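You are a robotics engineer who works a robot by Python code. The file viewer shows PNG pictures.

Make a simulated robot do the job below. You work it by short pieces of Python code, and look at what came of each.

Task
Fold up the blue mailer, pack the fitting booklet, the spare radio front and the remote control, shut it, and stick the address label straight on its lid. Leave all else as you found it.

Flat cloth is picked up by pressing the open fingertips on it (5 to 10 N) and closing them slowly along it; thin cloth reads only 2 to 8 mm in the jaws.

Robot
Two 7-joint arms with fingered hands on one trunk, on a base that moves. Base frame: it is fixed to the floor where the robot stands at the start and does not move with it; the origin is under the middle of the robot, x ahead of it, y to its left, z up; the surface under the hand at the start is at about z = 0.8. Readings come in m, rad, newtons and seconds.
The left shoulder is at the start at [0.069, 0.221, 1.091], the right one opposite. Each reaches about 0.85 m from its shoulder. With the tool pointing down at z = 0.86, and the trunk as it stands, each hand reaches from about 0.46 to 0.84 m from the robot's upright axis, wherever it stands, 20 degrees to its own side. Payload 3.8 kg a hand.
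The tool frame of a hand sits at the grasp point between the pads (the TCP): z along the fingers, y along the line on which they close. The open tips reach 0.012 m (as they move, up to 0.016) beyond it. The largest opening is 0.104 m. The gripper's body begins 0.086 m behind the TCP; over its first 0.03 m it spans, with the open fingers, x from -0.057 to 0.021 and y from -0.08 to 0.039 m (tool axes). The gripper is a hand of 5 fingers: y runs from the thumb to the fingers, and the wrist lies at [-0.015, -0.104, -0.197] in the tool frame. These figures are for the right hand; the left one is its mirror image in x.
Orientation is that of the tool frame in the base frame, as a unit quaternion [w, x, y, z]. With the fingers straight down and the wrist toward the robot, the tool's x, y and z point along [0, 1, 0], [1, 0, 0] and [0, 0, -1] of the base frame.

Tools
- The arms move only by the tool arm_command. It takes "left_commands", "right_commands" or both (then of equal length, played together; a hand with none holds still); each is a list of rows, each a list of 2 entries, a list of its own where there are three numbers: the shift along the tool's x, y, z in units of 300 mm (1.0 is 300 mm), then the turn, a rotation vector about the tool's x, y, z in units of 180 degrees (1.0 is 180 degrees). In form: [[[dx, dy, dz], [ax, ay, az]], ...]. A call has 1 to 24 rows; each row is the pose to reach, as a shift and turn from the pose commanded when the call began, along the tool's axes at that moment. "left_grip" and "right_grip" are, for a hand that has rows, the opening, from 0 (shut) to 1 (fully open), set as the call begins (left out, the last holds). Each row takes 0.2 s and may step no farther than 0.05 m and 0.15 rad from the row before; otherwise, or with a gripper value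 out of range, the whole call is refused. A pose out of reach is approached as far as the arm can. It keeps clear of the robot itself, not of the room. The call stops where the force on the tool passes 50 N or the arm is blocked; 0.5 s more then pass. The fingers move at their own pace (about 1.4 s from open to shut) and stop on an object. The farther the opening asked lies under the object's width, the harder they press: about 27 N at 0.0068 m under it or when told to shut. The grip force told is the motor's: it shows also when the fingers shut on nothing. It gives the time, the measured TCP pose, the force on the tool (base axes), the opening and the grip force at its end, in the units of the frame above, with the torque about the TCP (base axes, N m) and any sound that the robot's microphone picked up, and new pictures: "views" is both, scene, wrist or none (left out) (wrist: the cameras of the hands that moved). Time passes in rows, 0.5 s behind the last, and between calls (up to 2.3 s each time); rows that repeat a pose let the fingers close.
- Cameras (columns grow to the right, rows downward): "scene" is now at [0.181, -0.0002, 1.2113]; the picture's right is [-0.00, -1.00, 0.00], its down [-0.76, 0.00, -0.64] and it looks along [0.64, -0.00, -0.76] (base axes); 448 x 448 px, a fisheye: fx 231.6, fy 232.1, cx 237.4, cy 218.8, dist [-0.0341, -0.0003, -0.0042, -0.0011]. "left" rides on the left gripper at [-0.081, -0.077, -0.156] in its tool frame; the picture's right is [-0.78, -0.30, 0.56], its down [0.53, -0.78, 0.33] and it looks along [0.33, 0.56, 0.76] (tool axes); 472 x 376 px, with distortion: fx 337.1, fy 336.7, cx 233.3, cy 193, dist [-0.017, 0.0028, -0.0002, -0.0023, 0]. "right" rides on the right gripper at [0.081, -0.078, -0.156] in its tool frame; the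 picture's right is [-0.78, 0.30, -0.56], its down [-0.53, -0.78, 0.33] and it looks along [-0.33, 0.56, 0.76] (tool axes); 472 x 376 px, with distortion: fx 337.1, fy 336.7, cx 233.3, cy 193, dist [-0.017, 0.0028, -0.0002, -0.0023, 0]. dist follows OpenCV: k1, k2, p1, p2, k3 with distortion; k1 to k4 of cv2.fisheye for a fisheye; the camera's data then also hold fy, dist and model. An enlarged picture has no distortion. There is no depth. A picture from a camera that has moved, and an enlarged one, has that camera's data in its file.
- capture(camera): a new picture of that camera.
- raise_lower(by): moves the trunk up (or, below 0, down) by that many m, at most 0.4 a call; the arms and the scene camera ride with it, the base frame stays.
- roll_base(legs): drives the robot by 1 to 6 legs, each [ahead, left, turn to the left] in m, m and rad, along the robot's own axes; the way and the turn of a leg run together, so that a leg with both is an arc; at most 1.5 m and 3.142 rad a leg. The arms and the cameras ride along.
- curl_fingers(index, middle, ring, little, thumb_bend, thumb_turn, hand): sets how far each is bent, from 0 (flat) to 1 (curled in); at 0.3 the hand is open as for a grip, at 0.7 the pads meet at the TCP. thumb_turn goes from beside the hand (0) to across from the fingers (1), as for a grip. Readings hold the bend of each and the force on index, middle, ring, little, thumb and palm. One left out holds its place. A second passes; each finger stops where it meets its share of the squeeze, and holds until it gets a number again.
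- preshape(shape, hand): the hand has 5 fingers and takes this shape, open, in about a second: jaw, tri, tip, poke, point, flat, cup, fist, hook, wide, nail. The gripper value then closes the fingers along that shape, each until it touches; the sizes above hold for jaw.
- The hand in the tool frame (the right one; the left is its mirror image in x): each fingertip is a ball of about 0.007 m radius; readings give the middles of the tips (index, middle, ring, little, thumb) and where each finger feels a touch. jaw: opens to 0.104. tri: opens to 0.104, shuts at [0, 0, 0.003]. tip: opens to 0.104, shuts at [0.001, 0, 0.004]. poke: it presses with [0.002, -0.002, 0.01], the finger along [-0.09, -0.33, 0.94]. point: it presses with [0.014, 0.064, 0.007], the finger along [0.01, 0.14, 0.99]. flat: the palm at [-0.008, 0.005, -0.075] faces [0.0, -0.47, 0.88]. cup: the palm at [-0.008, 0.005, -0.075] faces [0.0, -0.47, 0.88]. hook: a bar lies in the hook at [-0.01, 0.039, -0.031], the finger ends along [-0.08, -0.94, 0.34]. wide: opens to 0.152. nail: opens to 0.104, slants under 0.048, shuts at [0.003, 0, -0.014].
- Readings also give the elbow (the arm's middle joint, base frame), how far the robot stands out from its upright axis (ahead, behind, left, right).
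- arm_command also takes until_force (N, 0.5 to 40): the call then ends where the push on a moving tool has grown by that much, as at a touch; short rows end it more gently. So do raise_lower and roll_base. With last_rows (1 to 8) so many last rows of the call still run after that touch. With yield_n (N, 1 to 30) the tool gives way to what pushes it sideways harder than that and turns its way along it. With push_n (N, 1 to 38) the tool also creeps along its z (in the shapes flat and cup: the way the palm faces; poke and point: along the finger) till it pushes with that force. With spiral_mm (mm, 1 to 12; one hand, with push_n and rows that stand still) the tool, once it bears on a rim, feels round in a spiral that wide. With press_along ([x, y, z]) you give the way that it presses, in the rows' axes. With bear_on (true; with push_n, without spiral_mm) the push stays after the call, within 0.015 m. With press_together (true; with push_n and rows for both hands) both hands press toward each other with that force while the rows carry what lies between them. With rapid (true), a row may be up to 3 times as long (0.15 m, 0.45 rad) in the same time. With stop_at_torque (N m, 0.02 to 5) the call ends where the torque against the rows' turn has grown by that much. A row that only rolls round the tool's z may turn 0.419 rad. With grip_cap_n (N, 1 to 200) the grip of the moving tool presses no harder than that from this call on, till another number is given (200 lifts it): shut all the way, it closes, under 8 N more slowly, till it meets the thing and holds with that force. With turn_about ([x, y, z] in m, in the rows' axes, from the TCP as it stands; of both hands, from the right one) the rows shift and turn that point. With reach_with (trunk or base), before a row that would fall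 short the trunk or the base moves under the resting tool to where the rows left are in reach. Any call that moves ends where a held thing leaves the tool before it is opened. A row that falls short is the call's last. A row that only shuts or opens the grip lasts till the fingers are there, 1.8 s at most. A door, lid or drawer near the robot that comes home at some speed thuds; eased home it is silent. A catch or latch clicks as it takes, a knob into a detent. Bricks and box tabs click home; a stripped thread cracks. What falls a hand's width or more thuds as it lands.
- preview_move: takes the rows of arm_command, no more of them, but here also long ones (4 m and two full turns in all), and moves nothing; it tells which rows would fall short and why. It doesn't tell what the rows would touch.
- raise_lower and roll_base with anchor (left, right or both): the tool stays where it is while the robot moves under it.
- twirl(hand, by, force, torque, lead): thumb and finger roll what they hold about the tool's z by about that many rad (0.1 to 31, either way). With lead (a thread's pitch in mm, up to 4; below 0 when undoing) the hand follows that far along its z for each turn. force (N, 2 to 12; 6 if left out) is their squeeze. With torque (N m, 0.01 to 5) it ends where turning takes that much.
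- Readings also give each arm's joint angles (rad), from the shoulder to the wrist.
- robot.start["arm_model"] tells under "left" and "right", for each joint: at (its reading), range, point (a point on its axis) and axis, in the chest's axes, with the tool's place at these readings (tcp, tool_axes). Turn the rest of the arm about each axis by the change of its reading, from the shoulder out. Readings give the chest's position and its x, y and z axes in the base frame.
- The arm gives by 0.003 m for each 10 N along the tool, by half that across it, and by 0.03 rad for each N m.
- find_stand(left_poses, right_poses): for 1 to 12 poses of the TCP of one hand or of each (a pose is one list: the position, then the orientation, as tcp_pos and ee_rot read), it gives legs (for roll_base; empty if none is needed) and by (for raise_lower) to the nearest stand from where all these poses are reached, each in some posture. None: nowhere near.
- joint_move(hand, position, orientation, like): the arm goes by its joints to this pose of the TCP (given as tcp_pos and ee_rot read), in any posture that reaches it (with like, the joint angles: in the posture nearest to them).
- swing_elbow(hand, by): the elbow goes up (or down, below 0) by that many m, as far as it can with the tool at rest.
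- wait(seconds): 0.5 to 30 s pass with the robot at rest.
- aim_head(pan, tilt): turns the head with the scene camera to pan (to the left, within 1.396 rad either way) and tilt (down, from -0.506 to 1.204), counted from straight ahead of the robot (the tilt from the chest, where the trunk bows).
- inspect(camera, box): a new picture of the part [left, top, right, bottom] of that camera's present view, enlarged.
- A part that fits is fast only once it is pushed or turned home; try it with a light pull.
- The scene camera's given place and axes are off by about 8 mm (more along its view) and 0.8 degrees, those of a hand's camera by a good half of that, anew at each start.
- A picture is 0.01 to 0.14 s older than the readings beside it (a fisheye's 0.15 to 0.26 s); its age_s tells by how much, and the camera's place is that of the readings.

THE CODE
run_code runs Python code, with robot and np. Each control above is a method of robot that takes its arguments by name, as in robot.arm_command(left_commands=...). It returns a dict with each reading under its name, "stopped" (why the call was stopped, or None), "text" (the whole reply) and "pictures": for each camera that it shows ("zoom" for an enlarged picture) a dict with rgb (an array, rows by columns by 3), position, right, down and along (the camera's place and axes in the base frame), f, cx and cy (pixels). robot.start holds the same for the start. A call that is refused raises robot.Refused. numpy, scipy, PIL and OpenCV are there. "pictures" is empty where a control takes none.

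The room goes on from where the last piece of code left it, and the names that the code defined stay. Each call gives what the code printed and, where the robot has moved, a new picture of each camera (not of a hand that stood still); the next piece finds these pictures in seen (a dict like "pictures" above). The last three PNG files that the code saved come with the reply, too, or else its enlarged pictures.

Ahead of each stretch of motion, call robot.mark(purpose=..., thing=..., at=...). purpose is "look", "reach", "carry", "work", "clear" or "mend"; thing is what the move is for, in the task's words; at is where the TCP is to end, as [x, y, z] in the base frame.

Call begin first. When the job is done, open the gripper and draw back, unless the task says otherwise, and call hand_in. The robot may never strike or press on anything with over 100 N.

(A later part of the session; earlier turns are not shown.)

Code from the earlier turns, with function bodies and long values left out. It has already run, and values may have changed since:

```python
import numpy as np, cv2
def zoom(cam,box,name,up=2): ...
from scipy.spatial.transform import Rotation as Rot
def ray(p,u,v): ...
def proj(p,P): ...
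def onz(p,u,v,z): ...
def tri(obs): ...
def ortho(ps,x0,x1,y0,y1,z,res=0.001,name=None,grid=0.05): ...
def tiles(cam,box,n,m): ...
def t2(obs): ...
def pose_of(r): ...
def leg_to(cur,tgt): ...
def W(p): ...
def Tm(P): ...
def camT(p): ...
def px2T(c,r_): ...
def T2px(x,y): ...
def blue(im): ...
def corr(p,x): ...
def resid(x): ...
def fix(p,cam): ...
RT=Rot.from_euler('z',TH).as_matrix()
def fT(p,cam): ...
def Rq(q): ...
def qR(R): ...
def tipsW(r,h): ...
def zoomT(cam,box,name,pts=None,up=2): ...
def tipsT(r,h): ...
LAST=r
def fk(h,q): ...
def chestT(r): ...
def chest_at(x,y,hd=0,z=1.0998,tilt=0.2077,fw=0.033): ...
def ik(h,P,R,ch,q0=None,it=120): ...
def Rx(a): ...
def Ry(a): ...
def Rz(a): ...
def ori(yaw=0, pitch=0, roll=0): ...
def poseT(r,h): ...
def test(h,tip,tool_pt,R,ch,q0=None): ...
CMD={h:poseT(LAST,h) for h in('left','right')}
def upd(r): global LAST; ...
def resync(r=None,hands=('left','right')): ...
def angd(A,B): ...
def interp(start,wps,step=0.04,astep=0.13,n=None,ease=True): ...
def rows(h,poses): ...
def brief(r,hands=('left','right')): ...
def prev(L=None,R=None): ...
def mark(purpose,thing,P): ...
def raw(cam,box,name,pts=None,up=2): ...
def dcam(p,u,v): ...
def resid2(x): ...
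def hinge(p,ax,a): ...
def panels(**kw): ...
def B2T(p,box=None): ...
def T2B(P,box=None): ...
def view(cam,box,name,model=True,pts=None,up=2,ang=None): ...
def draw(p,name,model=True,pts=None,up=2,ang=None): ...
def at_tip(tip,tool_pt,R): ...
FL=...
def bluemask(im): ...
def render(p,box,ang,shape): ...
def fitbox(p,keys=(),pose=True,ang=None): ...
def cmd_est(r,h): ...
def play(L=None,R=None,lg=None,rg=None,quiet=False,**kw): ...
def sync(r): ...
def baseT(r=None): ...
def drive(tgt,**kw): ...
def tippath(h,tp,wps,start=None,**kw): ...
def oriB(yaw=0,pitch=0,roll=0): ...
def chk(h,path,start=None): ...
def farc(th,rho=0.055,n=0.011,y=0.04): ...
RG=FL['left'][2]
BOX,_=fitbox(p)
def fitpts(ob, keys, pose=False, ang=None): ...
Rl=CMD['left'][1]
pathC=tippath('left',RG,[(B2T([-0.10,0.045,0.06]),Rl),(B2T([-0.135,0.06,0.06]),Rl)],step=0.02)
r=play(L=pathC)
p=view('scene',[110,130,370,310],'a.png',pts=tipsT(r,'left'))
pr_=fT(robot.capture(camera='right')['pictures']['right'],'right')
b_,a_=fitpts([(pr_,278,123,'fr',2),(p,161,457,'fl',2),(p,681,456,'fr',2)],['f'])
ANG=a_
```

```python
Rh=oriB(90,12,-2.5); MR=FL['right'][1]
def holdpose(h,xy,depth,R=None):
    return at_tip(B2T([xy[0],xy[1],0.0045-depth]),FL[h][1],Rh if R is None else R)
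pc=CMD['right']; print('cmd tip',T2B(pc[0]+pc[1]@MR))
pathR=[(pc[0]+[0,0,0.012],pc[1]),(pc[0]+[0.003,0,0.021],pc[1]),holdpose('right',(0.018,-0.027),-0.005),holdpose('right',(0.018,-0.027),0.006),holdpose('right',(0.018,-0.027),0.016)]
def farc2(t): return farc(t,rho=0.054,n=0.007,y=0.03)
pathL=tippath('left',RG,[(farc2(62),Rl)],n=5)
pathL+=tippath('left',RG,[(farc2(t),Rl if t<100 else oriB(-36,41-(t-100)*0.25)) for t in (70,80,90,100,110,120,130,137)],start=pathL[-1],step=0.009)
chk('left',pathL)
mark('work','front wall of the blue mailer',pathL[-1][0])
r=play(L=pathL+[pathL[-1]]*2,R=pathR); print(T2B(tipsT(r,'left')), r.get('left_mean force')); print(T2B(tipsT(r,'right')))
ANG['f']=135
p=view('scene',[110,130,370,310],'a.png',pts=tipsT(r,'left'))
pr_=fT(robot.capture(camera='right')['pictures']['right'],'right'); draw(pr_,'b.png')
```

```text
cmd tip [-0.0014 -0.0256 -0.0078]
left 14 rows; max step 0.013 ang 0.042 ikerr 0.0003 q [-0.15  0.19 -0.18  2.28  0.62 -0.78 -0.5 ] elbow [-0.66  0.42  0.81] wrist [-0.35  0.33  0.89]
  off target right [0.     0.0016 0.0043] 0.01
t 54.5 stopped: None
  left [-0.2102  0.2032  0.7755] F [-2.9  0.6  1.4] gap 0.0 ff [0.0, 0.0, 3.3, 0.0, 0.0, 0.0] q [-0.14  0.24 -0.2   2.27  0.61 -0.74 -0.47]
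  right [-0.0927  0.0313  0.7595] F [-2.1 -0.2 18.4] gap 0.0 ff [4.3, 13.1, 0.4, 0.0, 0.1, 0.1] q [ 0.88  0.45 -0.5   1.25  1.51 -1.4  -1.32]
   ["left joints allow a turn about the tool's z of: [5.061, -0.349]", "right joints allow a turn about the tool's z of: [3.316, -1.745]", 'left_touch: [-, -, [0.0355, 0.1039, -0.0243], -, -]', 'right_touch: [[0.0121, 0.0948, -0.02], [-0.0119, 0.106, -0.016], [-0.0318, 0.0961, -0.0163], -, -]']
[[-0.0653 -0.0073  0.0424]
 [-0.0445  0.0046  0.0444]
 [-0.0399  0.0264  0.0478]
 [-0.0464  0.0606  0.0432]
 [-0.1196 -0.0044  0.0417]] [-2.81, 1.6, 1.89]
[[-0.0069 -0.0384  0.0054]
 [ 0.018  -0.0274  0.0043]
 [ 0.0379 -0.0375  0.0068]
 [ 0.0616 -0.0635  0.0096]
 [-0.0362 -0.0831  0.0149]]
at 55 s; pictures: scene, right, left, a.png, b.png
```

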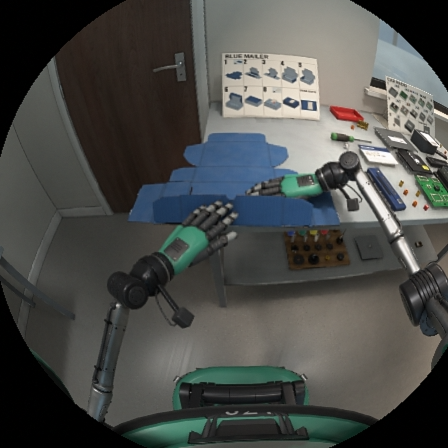

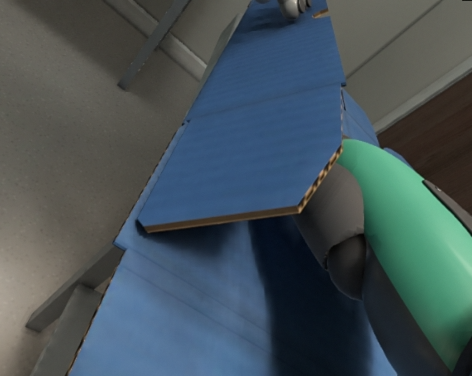

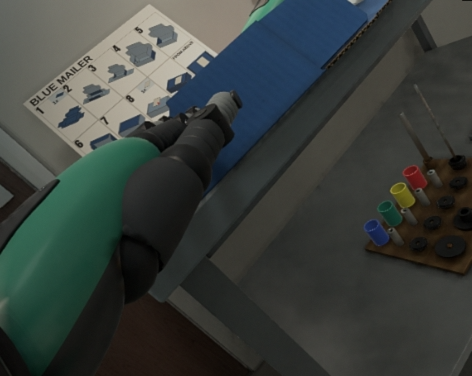

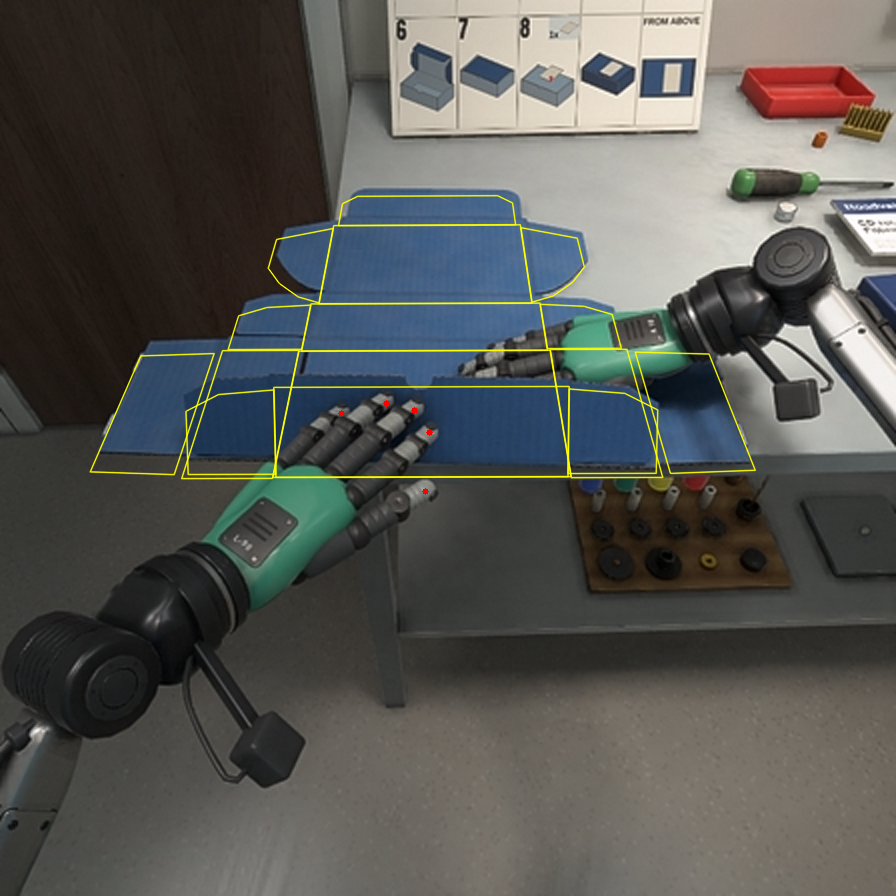

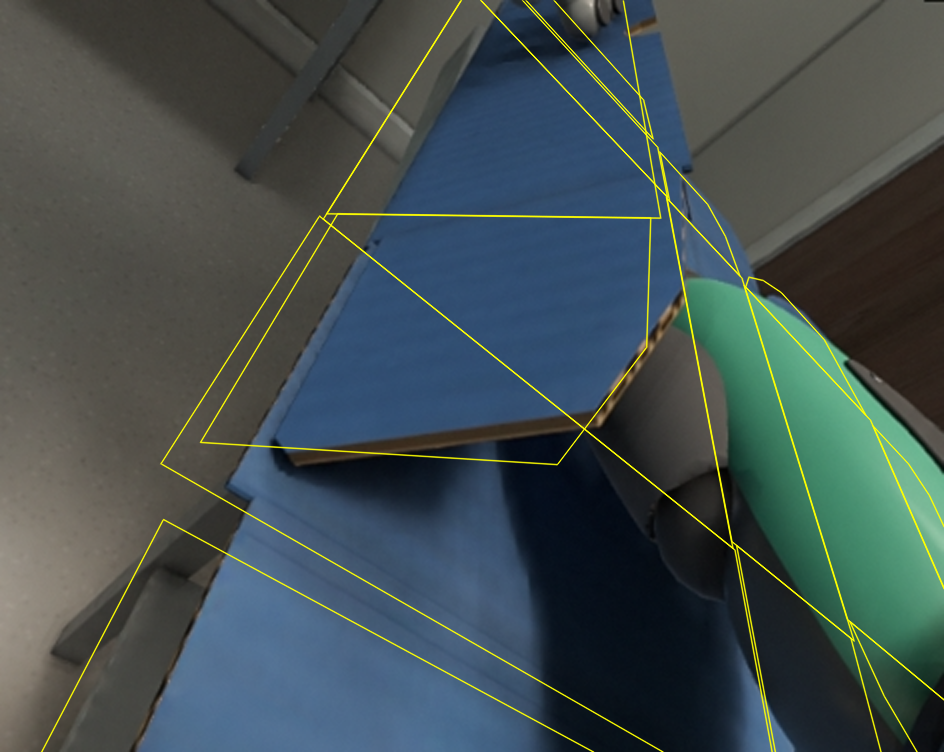

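```python
BOX=BOX+[0.014,0,0]; ANG['f']=122
BOX,_=fitbox(p); print(BOX)
b_,a_=fitpts([(pr_,598,428,'fr',2),(pr_,692,170,'f',3)],['f']); print(a_); ANG=a_
draw(p,'a.png',pts=tipsT(r,'left')); draw(pr_,'b.png')
print(T2B(tipsT(r,'left')),T2B(tipsT(r,'right')))
```

```text
[-0.0827  0.1567 -3.2239]
res [0.5 1. ]
{'f': 120.4}
[[-0.0796 -0.0093  0.0424]
 [-0.0592  0.003   0.0444]
 [-0.0551  0.025   0.0478]
 [-0.0625  0.059   0.0432]
 [-0.134  -0.0079  0.0417]] [[-0.0204 -0.0389  0.0054]
 [ 0.0041 -0.0273  0.0043]
 [ 0.0243 -0.0369  0.0068]
 [ 0.0487 -0.0622  0.0096]
 [-0.0486 -0.0844  0.0149]]
at 55 s; pictures: a.png, b.png
```

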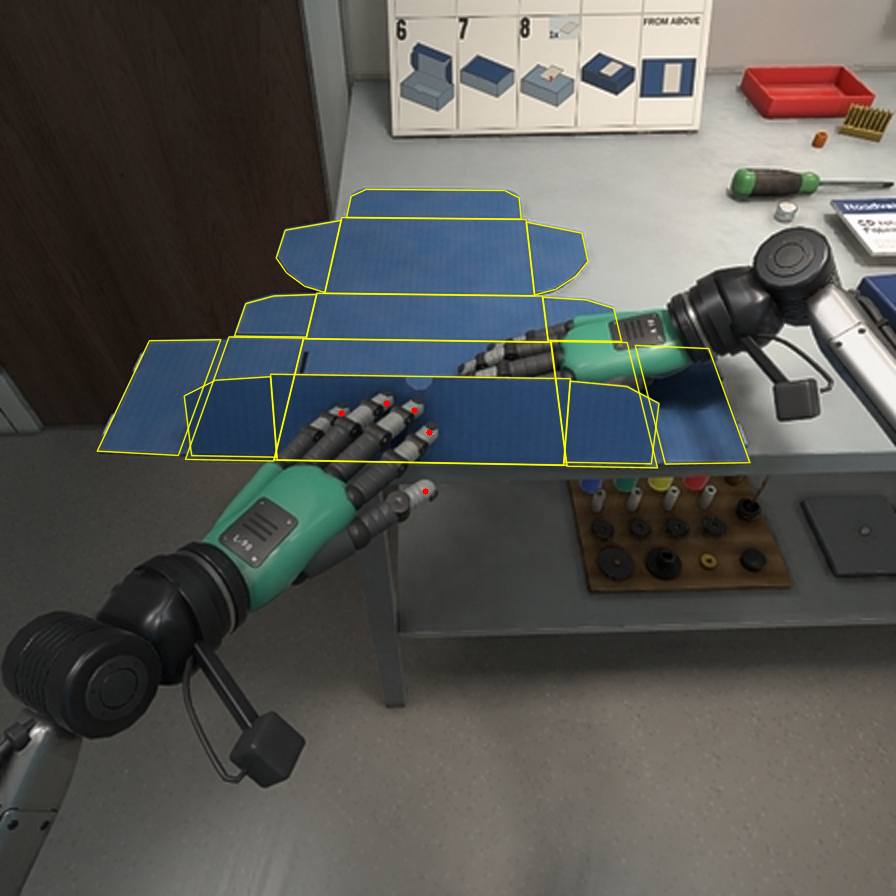

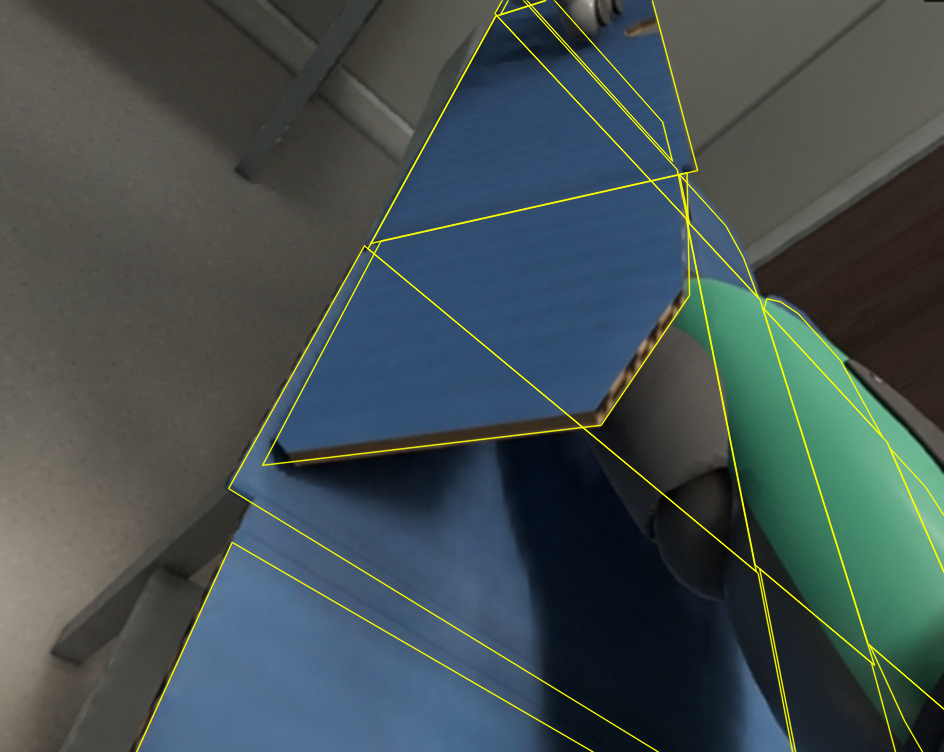

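```python
pc=CMD['right']; tipc=pc[0]+pc[1]@MR; print(T2B(tipc))
R2_=Rz(10)@pc[1]
pathR=tippath('right',MR,[(tipc,R2_)],n=4); chk('right',pathR)
pl=CMD['left']; print('left cmd tip',T2B(pl[0]+pl[1]@RG))
def farc2(t): return farc(t,rho=0.052,n=0.007,y=0.025)
pathL=[pl]*2+tippath('left',RG,[(farc2(t),pl[1]) for t in (128,137.5)],n=4)
mark('work','front wall of the blue mailer',pathL[-1][0])
r=play(L=pathL+[pathL[-1]]*2,R=pathR); print(T2B(tipsT(r,'left')), r.get('left_mean force')); print(T2B(tipsT(r,'right')))
ANG['f']=135
p=view('scene',[110,130,370,310],'a.png',pts=tipsT(r,'left'))
BOX,_=fitbox(p); print(BOX); draw(p,'a.png',pts=tipsT(r,'left'))
pr_=fT(robot.capture(camera='right')['pictures']['right'],'right'); draw(pr_,'b.png')
```

```text
[ 0.0039 -0.0256 -0.0065]
right 4 rows; max step 0.006 ang 0.061 ikerr 0.0003 q [ 1.06  0.35 -0.58  0.96  1.5  -1.53 -1.52] elbow [-0.37 -0.16  0.93] wrist [-0.05 -0.11  0.93]
left cmd tip [-0.0551  0.0286  0.0419]
t 56.8 stopped: None
  left [-0.1957  0.201   0.7726] F [-5.5  1.7  1.7] gap 0.0 ff [0.0, 0.0, 4.9, 0.0, 0.0, 0.1] q [-0.08  0.22 -0.21  2.23  0.61 -0.75 -0.46]
  right [-0.0763  0.0314  0.7611] F [-0.1 -0.9 17.8] gap 0.0 ff [4.1, 13.4, 0.1, 0.0, 0.0, 0.0] q [ 1.04  0.36 -0.54  0.97  1.53 -1.54 -1.52]
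   ["left joints allow a turn about the tool's z of: [5.061, -0.349]", "right joints allow a turn about the tool's z of: [3.665, -0.524]", 'left_touch: [-, -, [0.0335, 0.0976, -0.0193], -, -]', 'right_touch: [[0.0133, 0.0942, -0.02], [-0.0116, 0.1055, -0.015], -, -, -]']
[[-0.0649 -0.0106  0.0395]
 [-0.0445  0.0019  0.0416]
 [-0.0409  0.0248  0.0414]
 [-0.048   0.0578  0.0403]
 [-0.1193 -0.0093  0.0389]] [-5.02, 3.47, 1.48]
[[-0.0187 -0.0434  0.005 ]
 [ 0.0036 -0.0282  0.0046]
 [ 0.0255 -0.0326  0.0085]
 [ 0.0512 -0.0537  0.0121]
 [-0.0384 -0.0915  0.0165]]
[-0.0849  0.1573 -2.667 ]
at 57 s; pictures: scene, right, left, a.png, b.png
```

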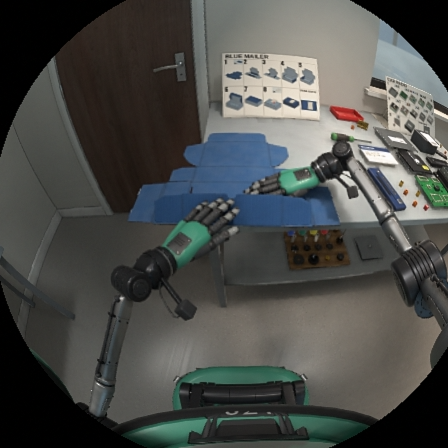

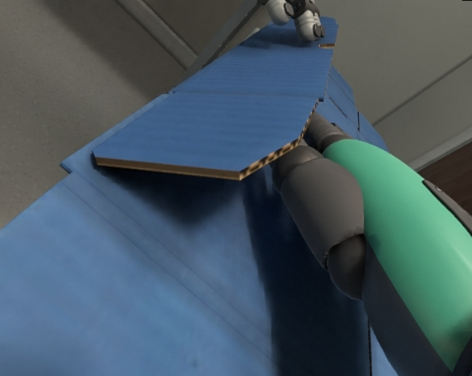

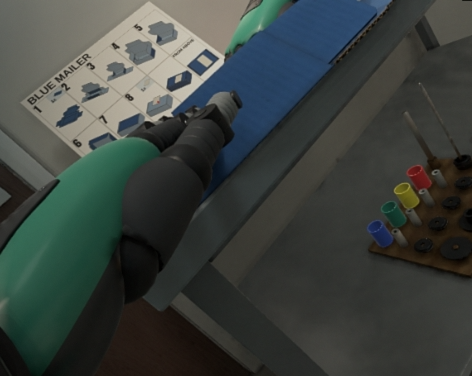

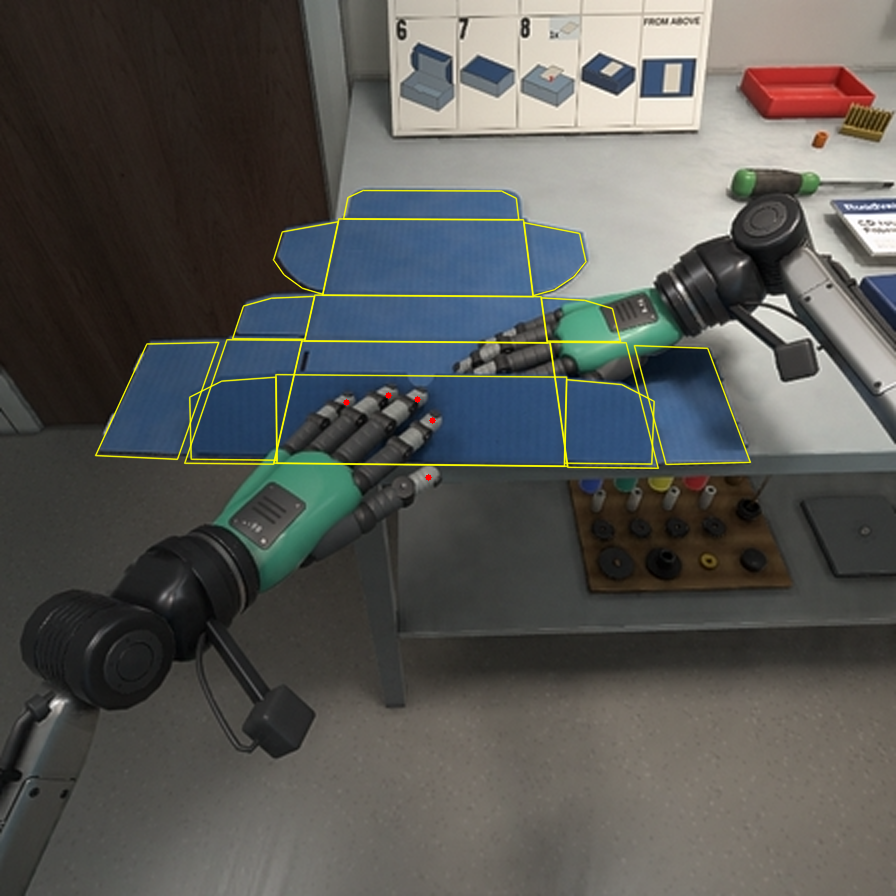

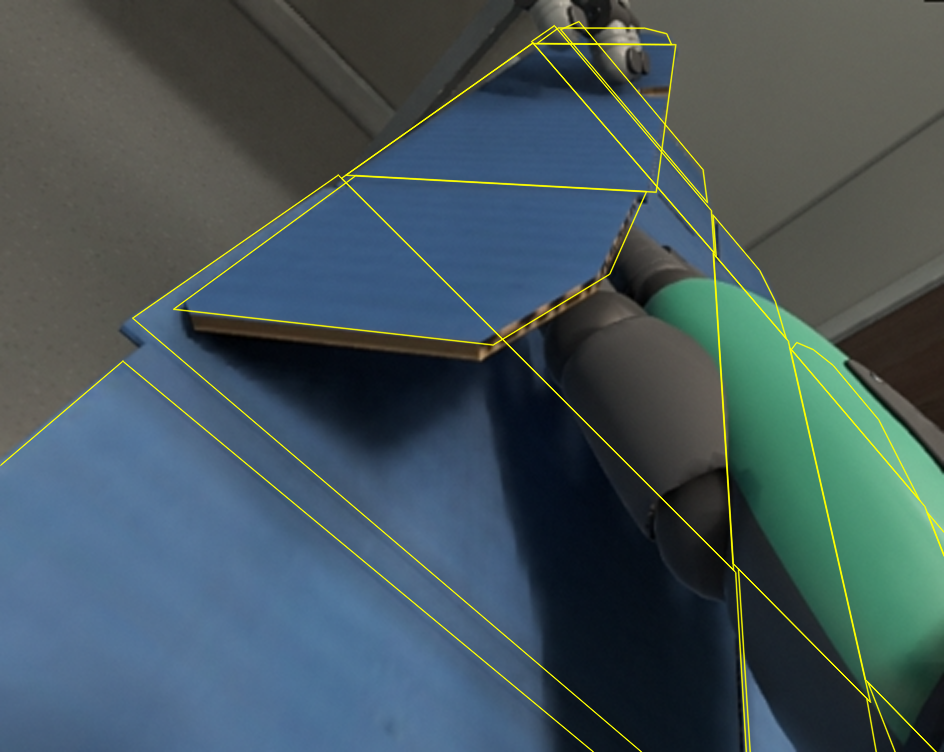

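```python
Rl=CMD['left'][1]
pathC=tippath('left',RG,[(B2T([-0.065,0.03,0.058]),Rl),(B2T([-0.115,0.055,0.06]),Rl)],step=0.02)
mark('clear','front wall of the blue mailer',pathC[-1][0])
r=play(L=pathC); brief(r,('right',))
ANG['f']=90
p=view('scene',[110,130,370,310],'a.png',pts=tipsT(r,'left'))
BOX,a_=fitbox(p); print(BOX); draw(p,'a.png',pts=tipsT(r,'left'))
pr_=fT(robot.capture(camera='right')['pictures']['right'],'right'); draw(pr_,'b.png')
```

```text
off target left [ 0.004   0.0006 -0.    ] 0.005
t 58.9 stopped: None
  left [-0.2684  0.2345  0.7916] F [ 0.9 -0.2  1.1] gap 0.0 ff [0.0, 0.1, 0.1, 0.0, 0.1, 0.1] q [-0.38  0.34 -0.09  2.48  0.68 -0.71 -0.46]
   ["left joints allow a turn about the tool's z of: [5.061, -0.175]", 'right_touch: [[0.0127, 0.0947, -0.0205], [-0.0105, 0.1044, -0.0166], -, -, -]']
t 58.9 stopped: None
  right [-0.0748  0.0312  0.7597] F [-0.5  0.8 17.8] gap 0.0 ff [4.3, 13.7, 0.0, 0.0, 0.0, 0.1] q [ 1.04  0.36 -0.54  0.97  1.53 -1.54 -1.53]
   ["left joints allow a turn about the tool's z of: [5.061, -0.175]", 'right_touch: [[0.0127, 0.0947, -0.0205], [-0.0105, 0.1044, -0.0166], -, -, -]']
[-0.0807  0.1569 -3.2313]
at 59 s; pictures: scene, left, a.png, b.png
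```

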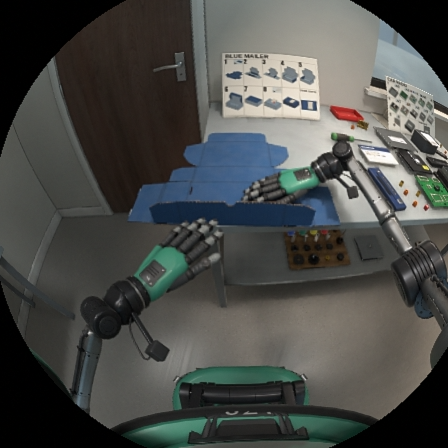

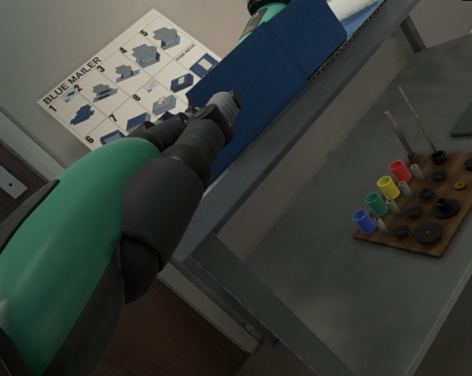

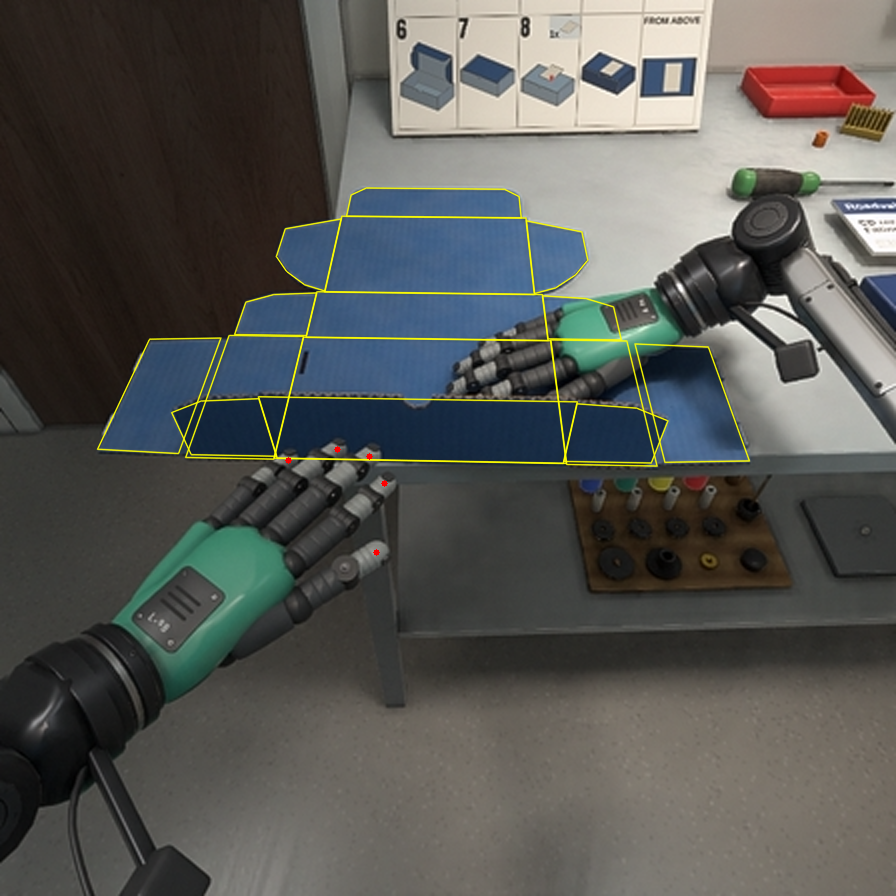

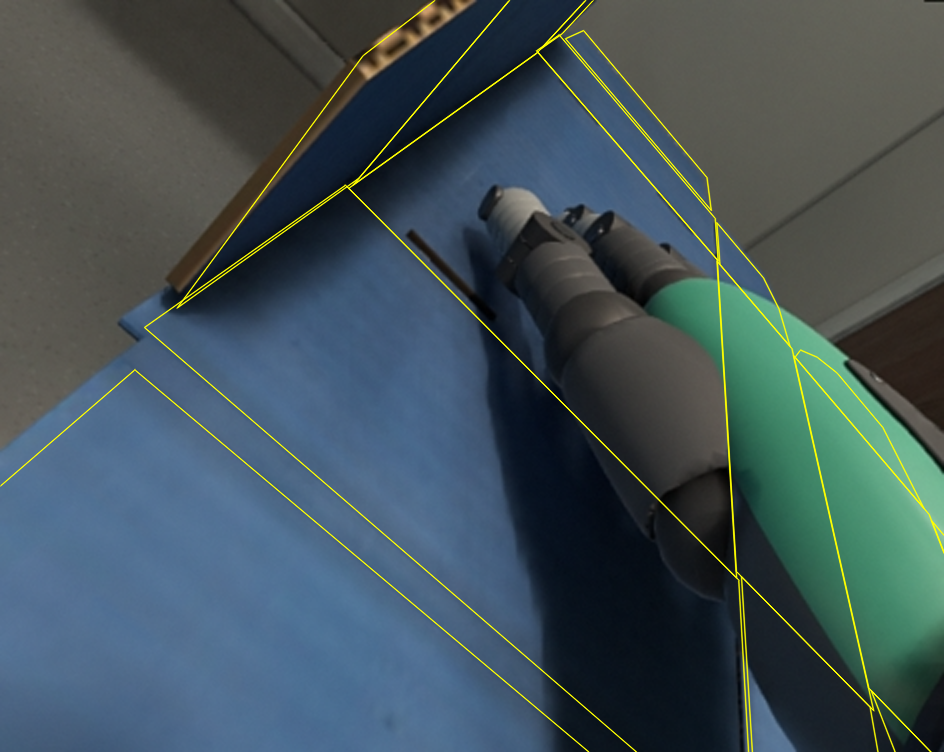

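```python
BOX=np.array([-0.0825,0.157,-3.2]); ANG['f']=92
IL=FL['left'][0]
def barc(th,rho=0.10,y=0.118,yaw=-80,n=0.011,turn=1.0):
    Rr=Ry(-th); P=np.array([0.0745,0,0])+Rr@np.array([rho,y,-n])
    return B2T(P), Rz(BOX[2])@Ry(-th*turn)@ori(yaw,31,0)
def chk2(h,path,ch,q=None,every=3):
    q=LAST[h+'_joint angles'] if q is None else q
    for i,(P,R_) in enumerate(path):
        q,e_,pts_=ik(h,P,R_,ch,q)
        if i%every==0 or i==len(path)-1: print(i,'e %.4f'%e_,np.round(q,2),'elb',np.round(T2B(pts_[3]),2),'wr',np.round(T2B(pts_[5]),2),'cam',np.round(T2B(P+R_@np.array([-0.081 if h=='left' else 0.081,-0.077,-0.156])),2))
    return q
for st in([-0.54,0.25,-0.21],):
  for turn in(1.0,0.6):
    ch=chest_at(*st); print(st,turn)
    pth=[at_tip(barc(t,turn=turn)[0],IL,barc(t,turn=turn)[1]) for t in range(-10,146,5)]
    chk2('left',pth,ch,q=[0.8,0.3,-0.1,0.9,1.5,-1.1,-1.5],every=4)
  chk2('right',[holdpose('right',(-0.01,-0.06),0.012,oriB(90,12,-2.5)),CMD['right']],ch)
```

```text
[-0.54, 0.25, -0.21] 1.0
0 e 0.0001 [ 0.83  0.4  -0.13  0.81  1.58 -1.46 -1.48] elb [-0.16  0.36  0.09] wr [0.16 0.38 0.02] cam [0.07 0.32 0.01]
4 e 0.0000 [ 0.75  0.41 -0.06  1.01  1.6  -1.36 -1.68] elb [-0.18  0.36  0.07] wr [0.15 0.38 0.04] cam [0.07 0.32 0.01]
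8 e 0.0000 [ 0.65  0.41  0.02  1.21  1.63 -1.27 -1.91] elb [-0.2   0.37  0.06] wr [0.13 0.38 0.07] cam [0.06 0.32 0.01]
12 e 0.0000 [ 0.55  0.37  0.11  1.39  1.68 -1.22 -2.17] elb [-0.22  0.37  0.04] wr [0.1  0.38 0.08] cam [0.06 0.32 0.  ]
16 e 0.0000 [ 0.45  0.32  0.2   1.54  1.75 -1.21 -2.48] elb [-0.25  0.36  0.03] wr [0.07 0.38 0.09] cam [ 0.06  0.32 -0.  ]
20 e 0.0000 [ 0.36  0.24  0.28  1.66  1.84 -1.26 -2.82] elb [-0.28  0.34  0.01] wr [0.04 0.38 0.08] cam [ 0.06  0.32 -0.01]
24 e 0.0259 [ 0.46 -0.18  0.64  1.8   1.57 -1.7  -2.98] elb [-0.27  0.22  0.01] wr [0.01 0.38 0.09] cam [ 0.07  0.32 -0.01]
28 e 0.0919 [ 0.55 -0.38  0.85  2.    1.58 -1.99 -2.98] elb [-0.26  0.17  0.03] wr [-0.03  0.4   0.11] cam [ 0.07  0.32 -0.01]
31 e 0.1444 [ 0.49 -0.38  0.84  2.12  1.73 -1.99 -2.98] elb [-0.28  0.17  0.03] wr [-0.06  0.4   0.13] cam [ 0.07  0.32 -0.01]
[-0.54, 0.25, -0.21] 0.6
0 e 0.0002 [ 0.81  0.4  -0.12  0.83  1.58 -1.43 -1.53] elb [-0.16  0.36  0.08] wr [0.16 0.38 0.02] cam [0.07 0.32 0.  ]
4 e 0.0000 [ 0.76  0.42 -0.07  0.99  1.6  -1.38 -1.62] elb [-0.18  0.36  0.08] wr [0.15 0.38 0.05] cam [0.07 0.32 0.02]
8 e 0.0000 [ 0.68  0.43 -0.02  1.19  1.61 -1.32 -1.69] elb [-0.19  0.37  0.07] wr [0.14 0.38 0.07] cam [0.06 0.32 0.03]
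12 e 0.0000 [ 0.58  0.44  0.05  1.38  1.63 -1.27 -1.79] elb [-0.22  0.38  0.05] wr [0.11 0.38 0.1 ] cam [0.05 0.32 0.03]
16 e 0.0000 [ 0.46  0.42  0.12  1.57  1.66 -1.23 -1.92] elb [-0.24  0.38  0.04] wr [0.08 0.38 0.11] cam [0.03 0.32 0.04]
20 e 0.0000 [ 0.33  0.38  0.2   1.73  1.69 -1.2  -2.09] elb [-0.28  0.38  0.03] wr [0.04 0.38 0.11] cam [0.01 0.32 0.03]
24 e 0.0000 [ 0.21  0.31  0.27  1.85  1.74 -1.19 -2.32] elb [-0.31  0.37  0.01] wr [0.   0.38 0.1 ] cam [-0.01  0.32  0.01]
28 e 0.0000 [ 0.1   0.23  0.32  1.91  1.81 -1.22 -2.59] elb [-0.35  0.35  0.  ] wr [-0.03  0.38  0.07] cam [-0.02  0.32 -0.02]
31 e 0.0000 [ 0.05  0.16  0.35  1.91  1.86 -1.27 -2.82] elb [-0.37  0.33  0.  ] wr [-0.04  0.38  0.05] cam [-0.03  0.32 -0.04]
0 e 0.0001 [ 0.62  0.68 -0.42  1.64  1.6  -1.5  -1.33] elb [-0.33 -0.35  0.08] wr [-0.01 -0.3   0.12] cam [-0.11 -0.27  0.08]
1 e 0.0000 [ 0.83  0.52 -0.56  1.4   1.58 -1.62 -1.47] elb [-0.27 -0.32  0.09] wr [ 0.05 -0.27  0.12] cam [-0.05 -0.25  0.08]
at 59 s; pictures: none, as the robot has not moved
```

```python
b0=baseT(); st=np.array([-0.54,0.25,-0.21])
def before_drive(P,R,b0,b1):
    Ra=Rz(np.degrees(b0[2]-b1[2]))
    return np.r_[b0[:2],0]+Ra@(np.array(P)-np.r_[b1[:2],0]), Ra@R
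pre=before_drive(B2T([0.17,0.235,0.12]),oriB(-78,31),b0,st)
pathL=tippath('left',IL,[(B2T([-0.125,0.075,0.115]),oriB(-48,34)),pre],step=0.04)
chk('left',pathL); prev(L=pathL)
mark('reach','back wall of the blue mailer',pathL[-1][0])
r=play(L=pathL)
r=robot.curl_fingers(thumb_turn=1.0,thumb_bend=0.3,hand='left'); upd(r)
r=drive(st,anchor='right'); brief(r); print(r['left_fingertips'],r['left_bend'])
print(T2B(tipsT(r,'left')),T2B(tipsT(r,'right')))
```

```text
left 9 rows; max step 0.043 ang 0.114 ikerr 0.0002 q [ 0.87  0.77 -0.19  1.03  1.9  -1.52 -1.4 ] elbow [-0.44  0.57  0.94] wrist [-0.12  0.66  0.97]
every row is in reach
left fingertips at the last pose, as now bent (base frame): [[0.645, 0.955, 0.917], [0.668, 0.945, 0.919], [0.689, 0.956, 0.919], [0.709, 0.984, 0.918], [0.612, 0.998, 0.918]]
  off target left [ 0.001  -0.0027  0.0008] 0.006
t 61.2 stopped: None
  left [-0.0697  0.4748  0.8507] F [ 0.5  0.  -0.7] gap 0.0 ff [0.0, 0.0, 0.0, 0.0, 0.0, 0.0] q [ 0.86  0.75 -0.14  1.04  1.86 -1.54 -1.39]
   ["left joints allow a turn about the tool's z of: [0.698, -4.363]", 'right_touch: [[0.0115, 0.095, -0.0201], [-0.0105, 0.1057, -0.0163], -, -, -]']
base [-0.5384  0.2391 -0.2032] None
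t 66.8 stopped: None
  left [0.1018 0.4516 0.8499] F [-0.1  0.2  0.2] gap 0.1377 ff [0.0, 0.0, 0.0, 0.0, 0.0, 0.1] q [ 0.86  0.75 -0.14  1.04  1.86 -1.54 -1.39]
  right [-0.0757  0.0312  0.7595] F [-1.2  2.6 21.4] gap 0.0961 ff [4.8, 15.2, 0.0, 0.0, 0.0, 0.1] q [ 0.82  0.5  -0.52  1.38  1.61 -1.64 -1.48]
   ['right_touch: [[0.0128, 0.0944, -0.021], [-0.011, 0.1065, -0.0158], -, -, -]']
[[-0.0109, 0.0922, -0.0186], [0.0111, 0.1051, -0.0188], [0.0329, 0.0982, -0.0239], [0.0553, 0.075, -0.0358], [0.0003, -0.0588, 0.0018]] [0.03, 0.0, 0.0, 0.01, 0.31, 0.99]
[[0.1713 0.2344 0.1103]
 [0.1951 0.2282 0.1171]
 [0.2147 0.2411 0.1179]
 [0.2313 0.2712 0.116 ]
 [0.1576 0.3528 0.0147]] [[-0.016  -0.0438  0.0053]
 [ 0.0031 -0.0277  0.0049]
 [ 0.0261 -0.0328  0.0071]
 [ 0.0508 -0.0542  0.0118]
 [-0.0382 -0.0922  0.0149]]
at 67 s; pictures: scene, right, left
```

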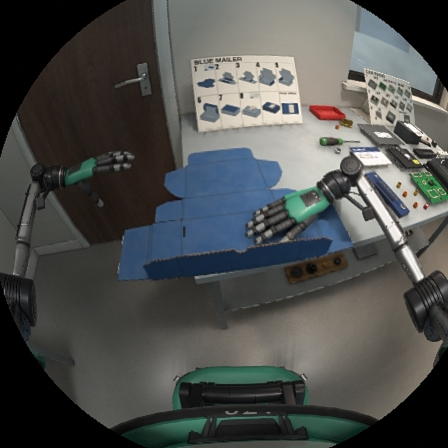

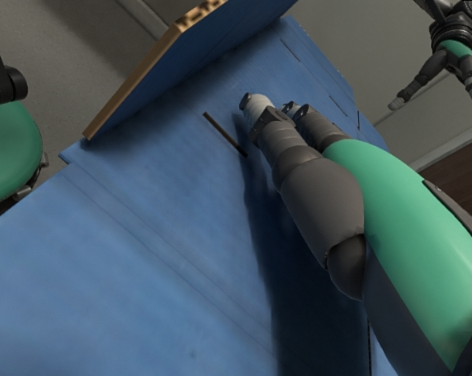

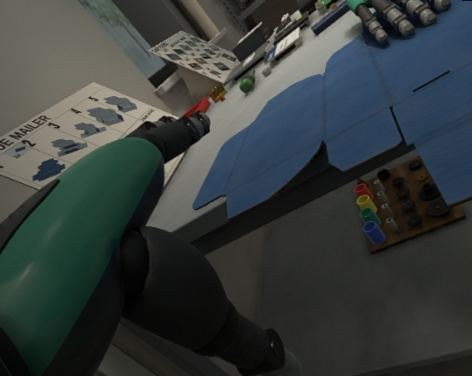

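```python
p=view('scene',[100,120,370,310],'a.png',pts=tipsT(r,'left'))
BOX,a_=fitbox(p); print(BOX); draw(p,'a.png',pts=tipsT(r,'left'))
pl_=fT(robot.capture(camera='left')['pictures']['left'],'left'); draw(pl_,'b.png',pts=[[x,0.25,0.8] for x in np.arange(-0.15,0.4,0.02)])
pr_=fT(robot.capture(camera='right')['pictures']['right'],'right'); draw(pr_,'c.png')
```

```text
[-0.0821  0.1564 -3.2021]
at 67 s; pictures: a.png, b.png, c.png
```

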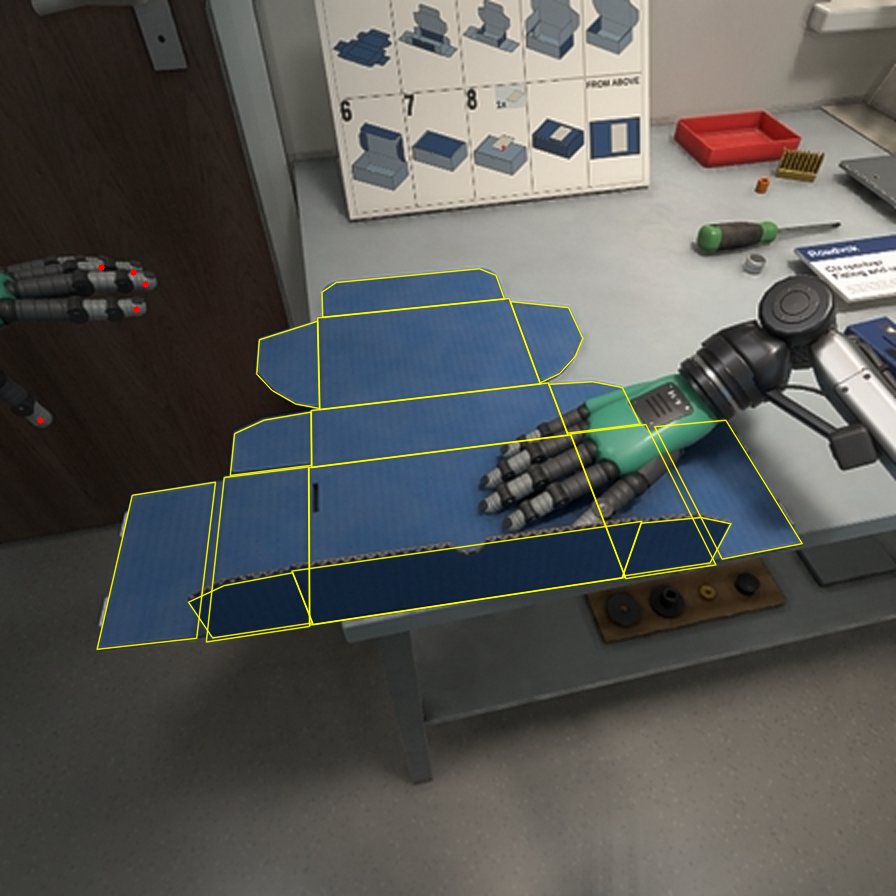

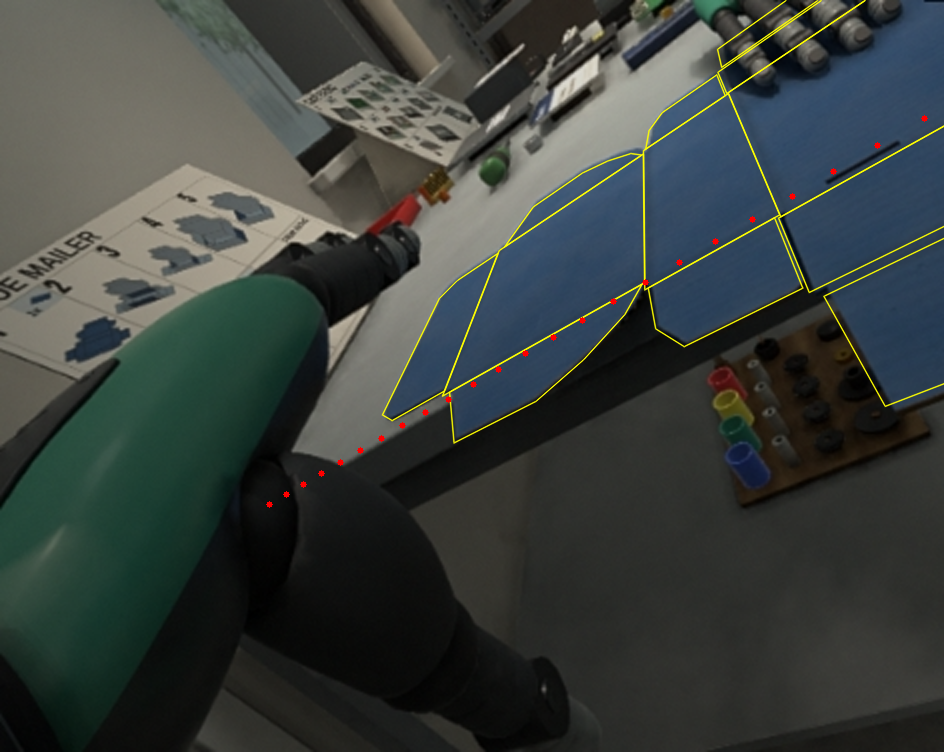

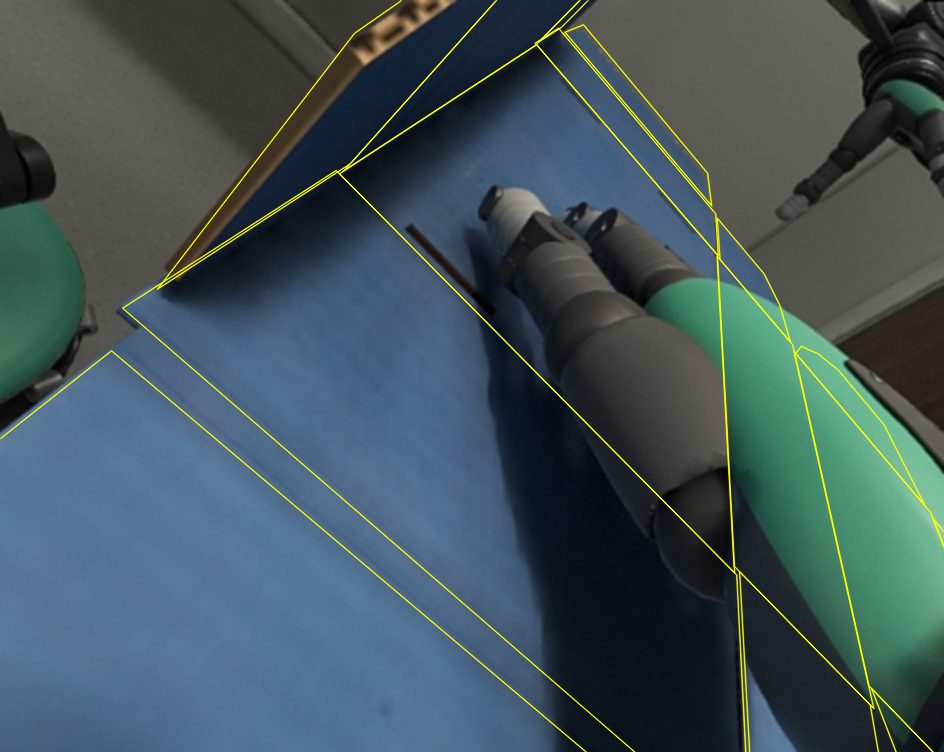

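```python
ANG['f']=93
IL=np.array(LAST['left_fingertips'][0])
def rehold(h,xy,depth,R,lift=0.009,tp=None):
    tp=FL[h][1] if tp is None else tp
    pc=CMD[h]; t0=T2B(pc[0]+pc[1]@tp); up=B2T([t0[0],t0[1],0.007+lift]); up2=B2T([xy[0],xy[1],0.007+lift])
    a=tippath(h,tp,[(up,pc[1])],n=2); a+=[a[-1]]
    a+=tippath(h,tp,[(up2,R)],start=a[-1],step=0.02,astep=0.08); a+=[a[-1]]
    a+=tippath(h,tp,[(B2T([xy[0],xy[1],0.0045-depth]),R)],start=a[-1],step=0.009,ease=False)
    return a
Rh=oriB(90,12,-2.5)
pathR=rehold('right',(-0.008,-0.05),0.012,Rh)
pathL=tippath('left',IL,[(B2T([0.172,0.215,0.03]),oriB(-81,32)),(B2T([0.172,0.205,-0.024]),oriB(-82,33)),(B2T([0.172,0.13,-0.026]),oriB(-82,33))],step=0.025)
chk('left',pathL); chk('right',pathR); prev(L=pathL)
mark('reach','back wall of the blue mailer',pathL[-1][0])
r=play(L=pathL,R=pathR); print(r['left_fingertips']); print(T2B(tipsT(r,'left')),T2B(tipsT(r,'right')))
p=view('scene',[100,120,370,310],'a.png',pts=tipsT(r,'left'))
BOX,a_=fitbox(p); print(BOX); draw(p,'a.png',pts=tipsT(r,'left'))
```

```text
left 10 rows; max step 0.025 ang 0.015 ikerr 0.0002 q [ 0.9   0.46 -0.26  0.7   1.77 -1.42 -1.72] elbow [-0.22  0.53  0.91] wrist [0.1  0.54 0.82]
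right 10 rows; max step 0.014 ang 0.066 ikerr 0.0002 q [ 0.63  0.65 -0.43  1.64  1.57 -1.49 -1.3 ] elbow [-0.43 -0.18  0.88] wrist [-0.11 -0.14  0.93]
every row is in reach
left fingertips at the last pose, as now bent (base frame): [[0.761, 0.787, 0.777], [0.781, 0.771, 0.785], [0.804, 0.776, 0.785], [0.831, 0.798, 0.782], [0.793, 0.898, 0.678]]
  off target right [ 0.001  -0.0013  0.0042] 0.052
t 70.1 stopped: None
  left [0.1034 0.344  0.7114] F [-0.3 -0.1  0.6] gap 0.1385 ff [0.0, 0.0, 0.0, 0.1, 0.1, 0.1] q [ 0.89  0.45 -0.22  0.72  1.74 -1.43 -1.71]
  right [-0.1066  0.0064  0.76  ] F [ 1.1 -0.4  6.7] gap 0.0 ff [2.6, 3.5, 0.0, 0.1, 0.0, 0.0] q [ 0.62  0.64 -0.39  1.61  1.63 -1.52 -1.33]
   ["left joints allow a turn about the tool's z of: [0.175, -4.014]", "right joints allow a turn about the tool's z of: [2.793, -2.094]", 'right_touch: [[0.0119, 0.095, -0.0191], [-0.0112, 0.1047, -0.0146], -, -, -]']
[[-0.0109, 0.092, -0.0199], [0.0111, 0.1051, -0.0188], [0.0329, 0.0982, -0.0239], [0.0553, 0.075, -0.0358], [0.0003, -0.0588, 0.0018]]
[[ 0.1731  0.1303 -0.0252]
 [ 0.1965  0.1219 -0.0189]
 [ 0.2169  0.1335 -0.0183]
 [ 0.2354  0.1623 -0.0208]
 [ 0.1683  0.2456 -0.1252]] [[-0.0302 -0.0656  0.0057]
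 [-0.0063 -0.0539  0.0063]
 [ 0.0152 -0.0635  0.0079]
 [ 0.036  -0.09    0.011 ]
 [-0.0593 -0.1092  0.0168]]
[-0.0794  0.1455 -2.685 ]
at 70 s; pictures: scene, right, left, a.png
```

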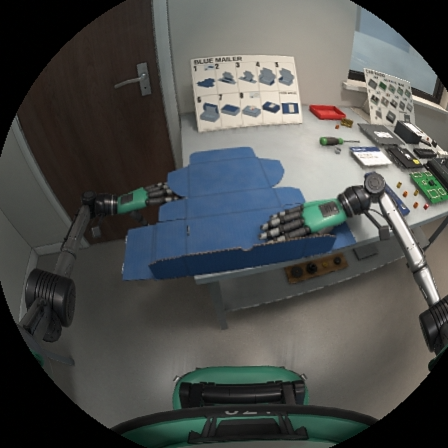

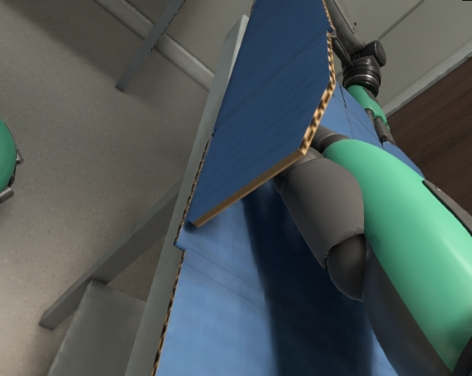

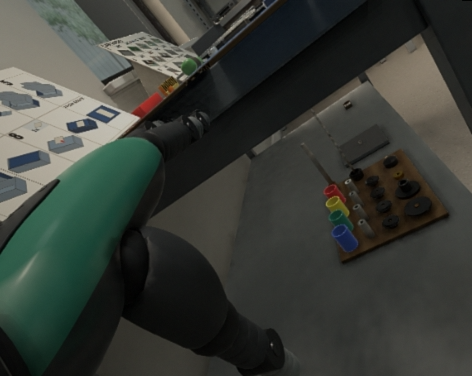

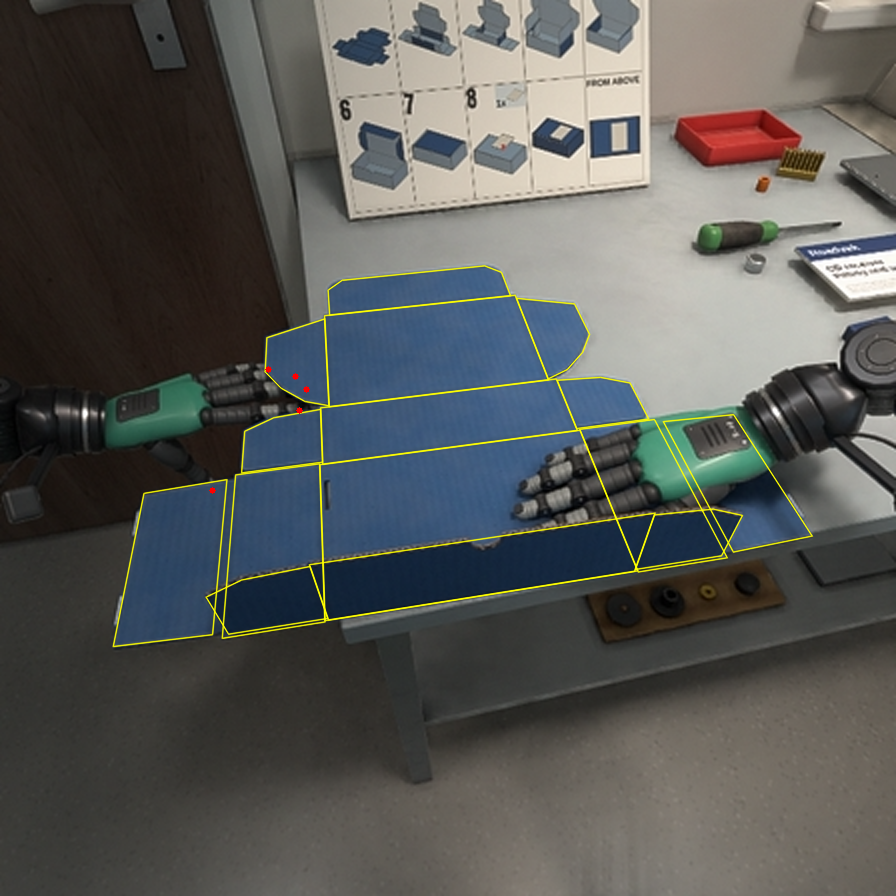

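```python
pm,Rm=poseT(LAST,'right'); print('meas-vs-Rh',RT.T@np.zeros(3)+Rot.from_matrix(Rm@Rh.T).as_rotvec(),'torque',RT.T@np.array(LAST['right_torque']))
pc=CMD['right']; print('est-vs-Rh',Rot.from_matrix(pc[1]@Rh.T).as_rotvec(),T2B(pc[0]+pc[1]@MR))
print(T2B(tipsT(r,'left')),T2B(tipsT(r,'right')))
```

```text
meas-vs-Rh [0.0691 0.0039 0.002 ] torque [ 0.5824 -0.0055 -0.05  ]
est-vs-Rh [0.0516 0.0041 0.0035] [-0.0107 -0.0427  0.0017]
[[ 0.1711  0.1395 -0.0252]
 [ 0.1944  0.1309 -0.0189]
 [ 0.2149  0.1423 -0.0183]
 [ 0.2336  0.171  -0.0208]
 [ 0.1673  0.2549 -0.1252]] [[-0.034  -0.0546  0.0057]
 [-0.01   -0.0431  0.0063]
 [ 0.0114 -0.0529  0.0079]
 [ 0.032  -0.0796  0.011 ]
 [-0.0635 -0.0979  0.0168]]
at 70 s; pictures: none, as the robot has not moved
```

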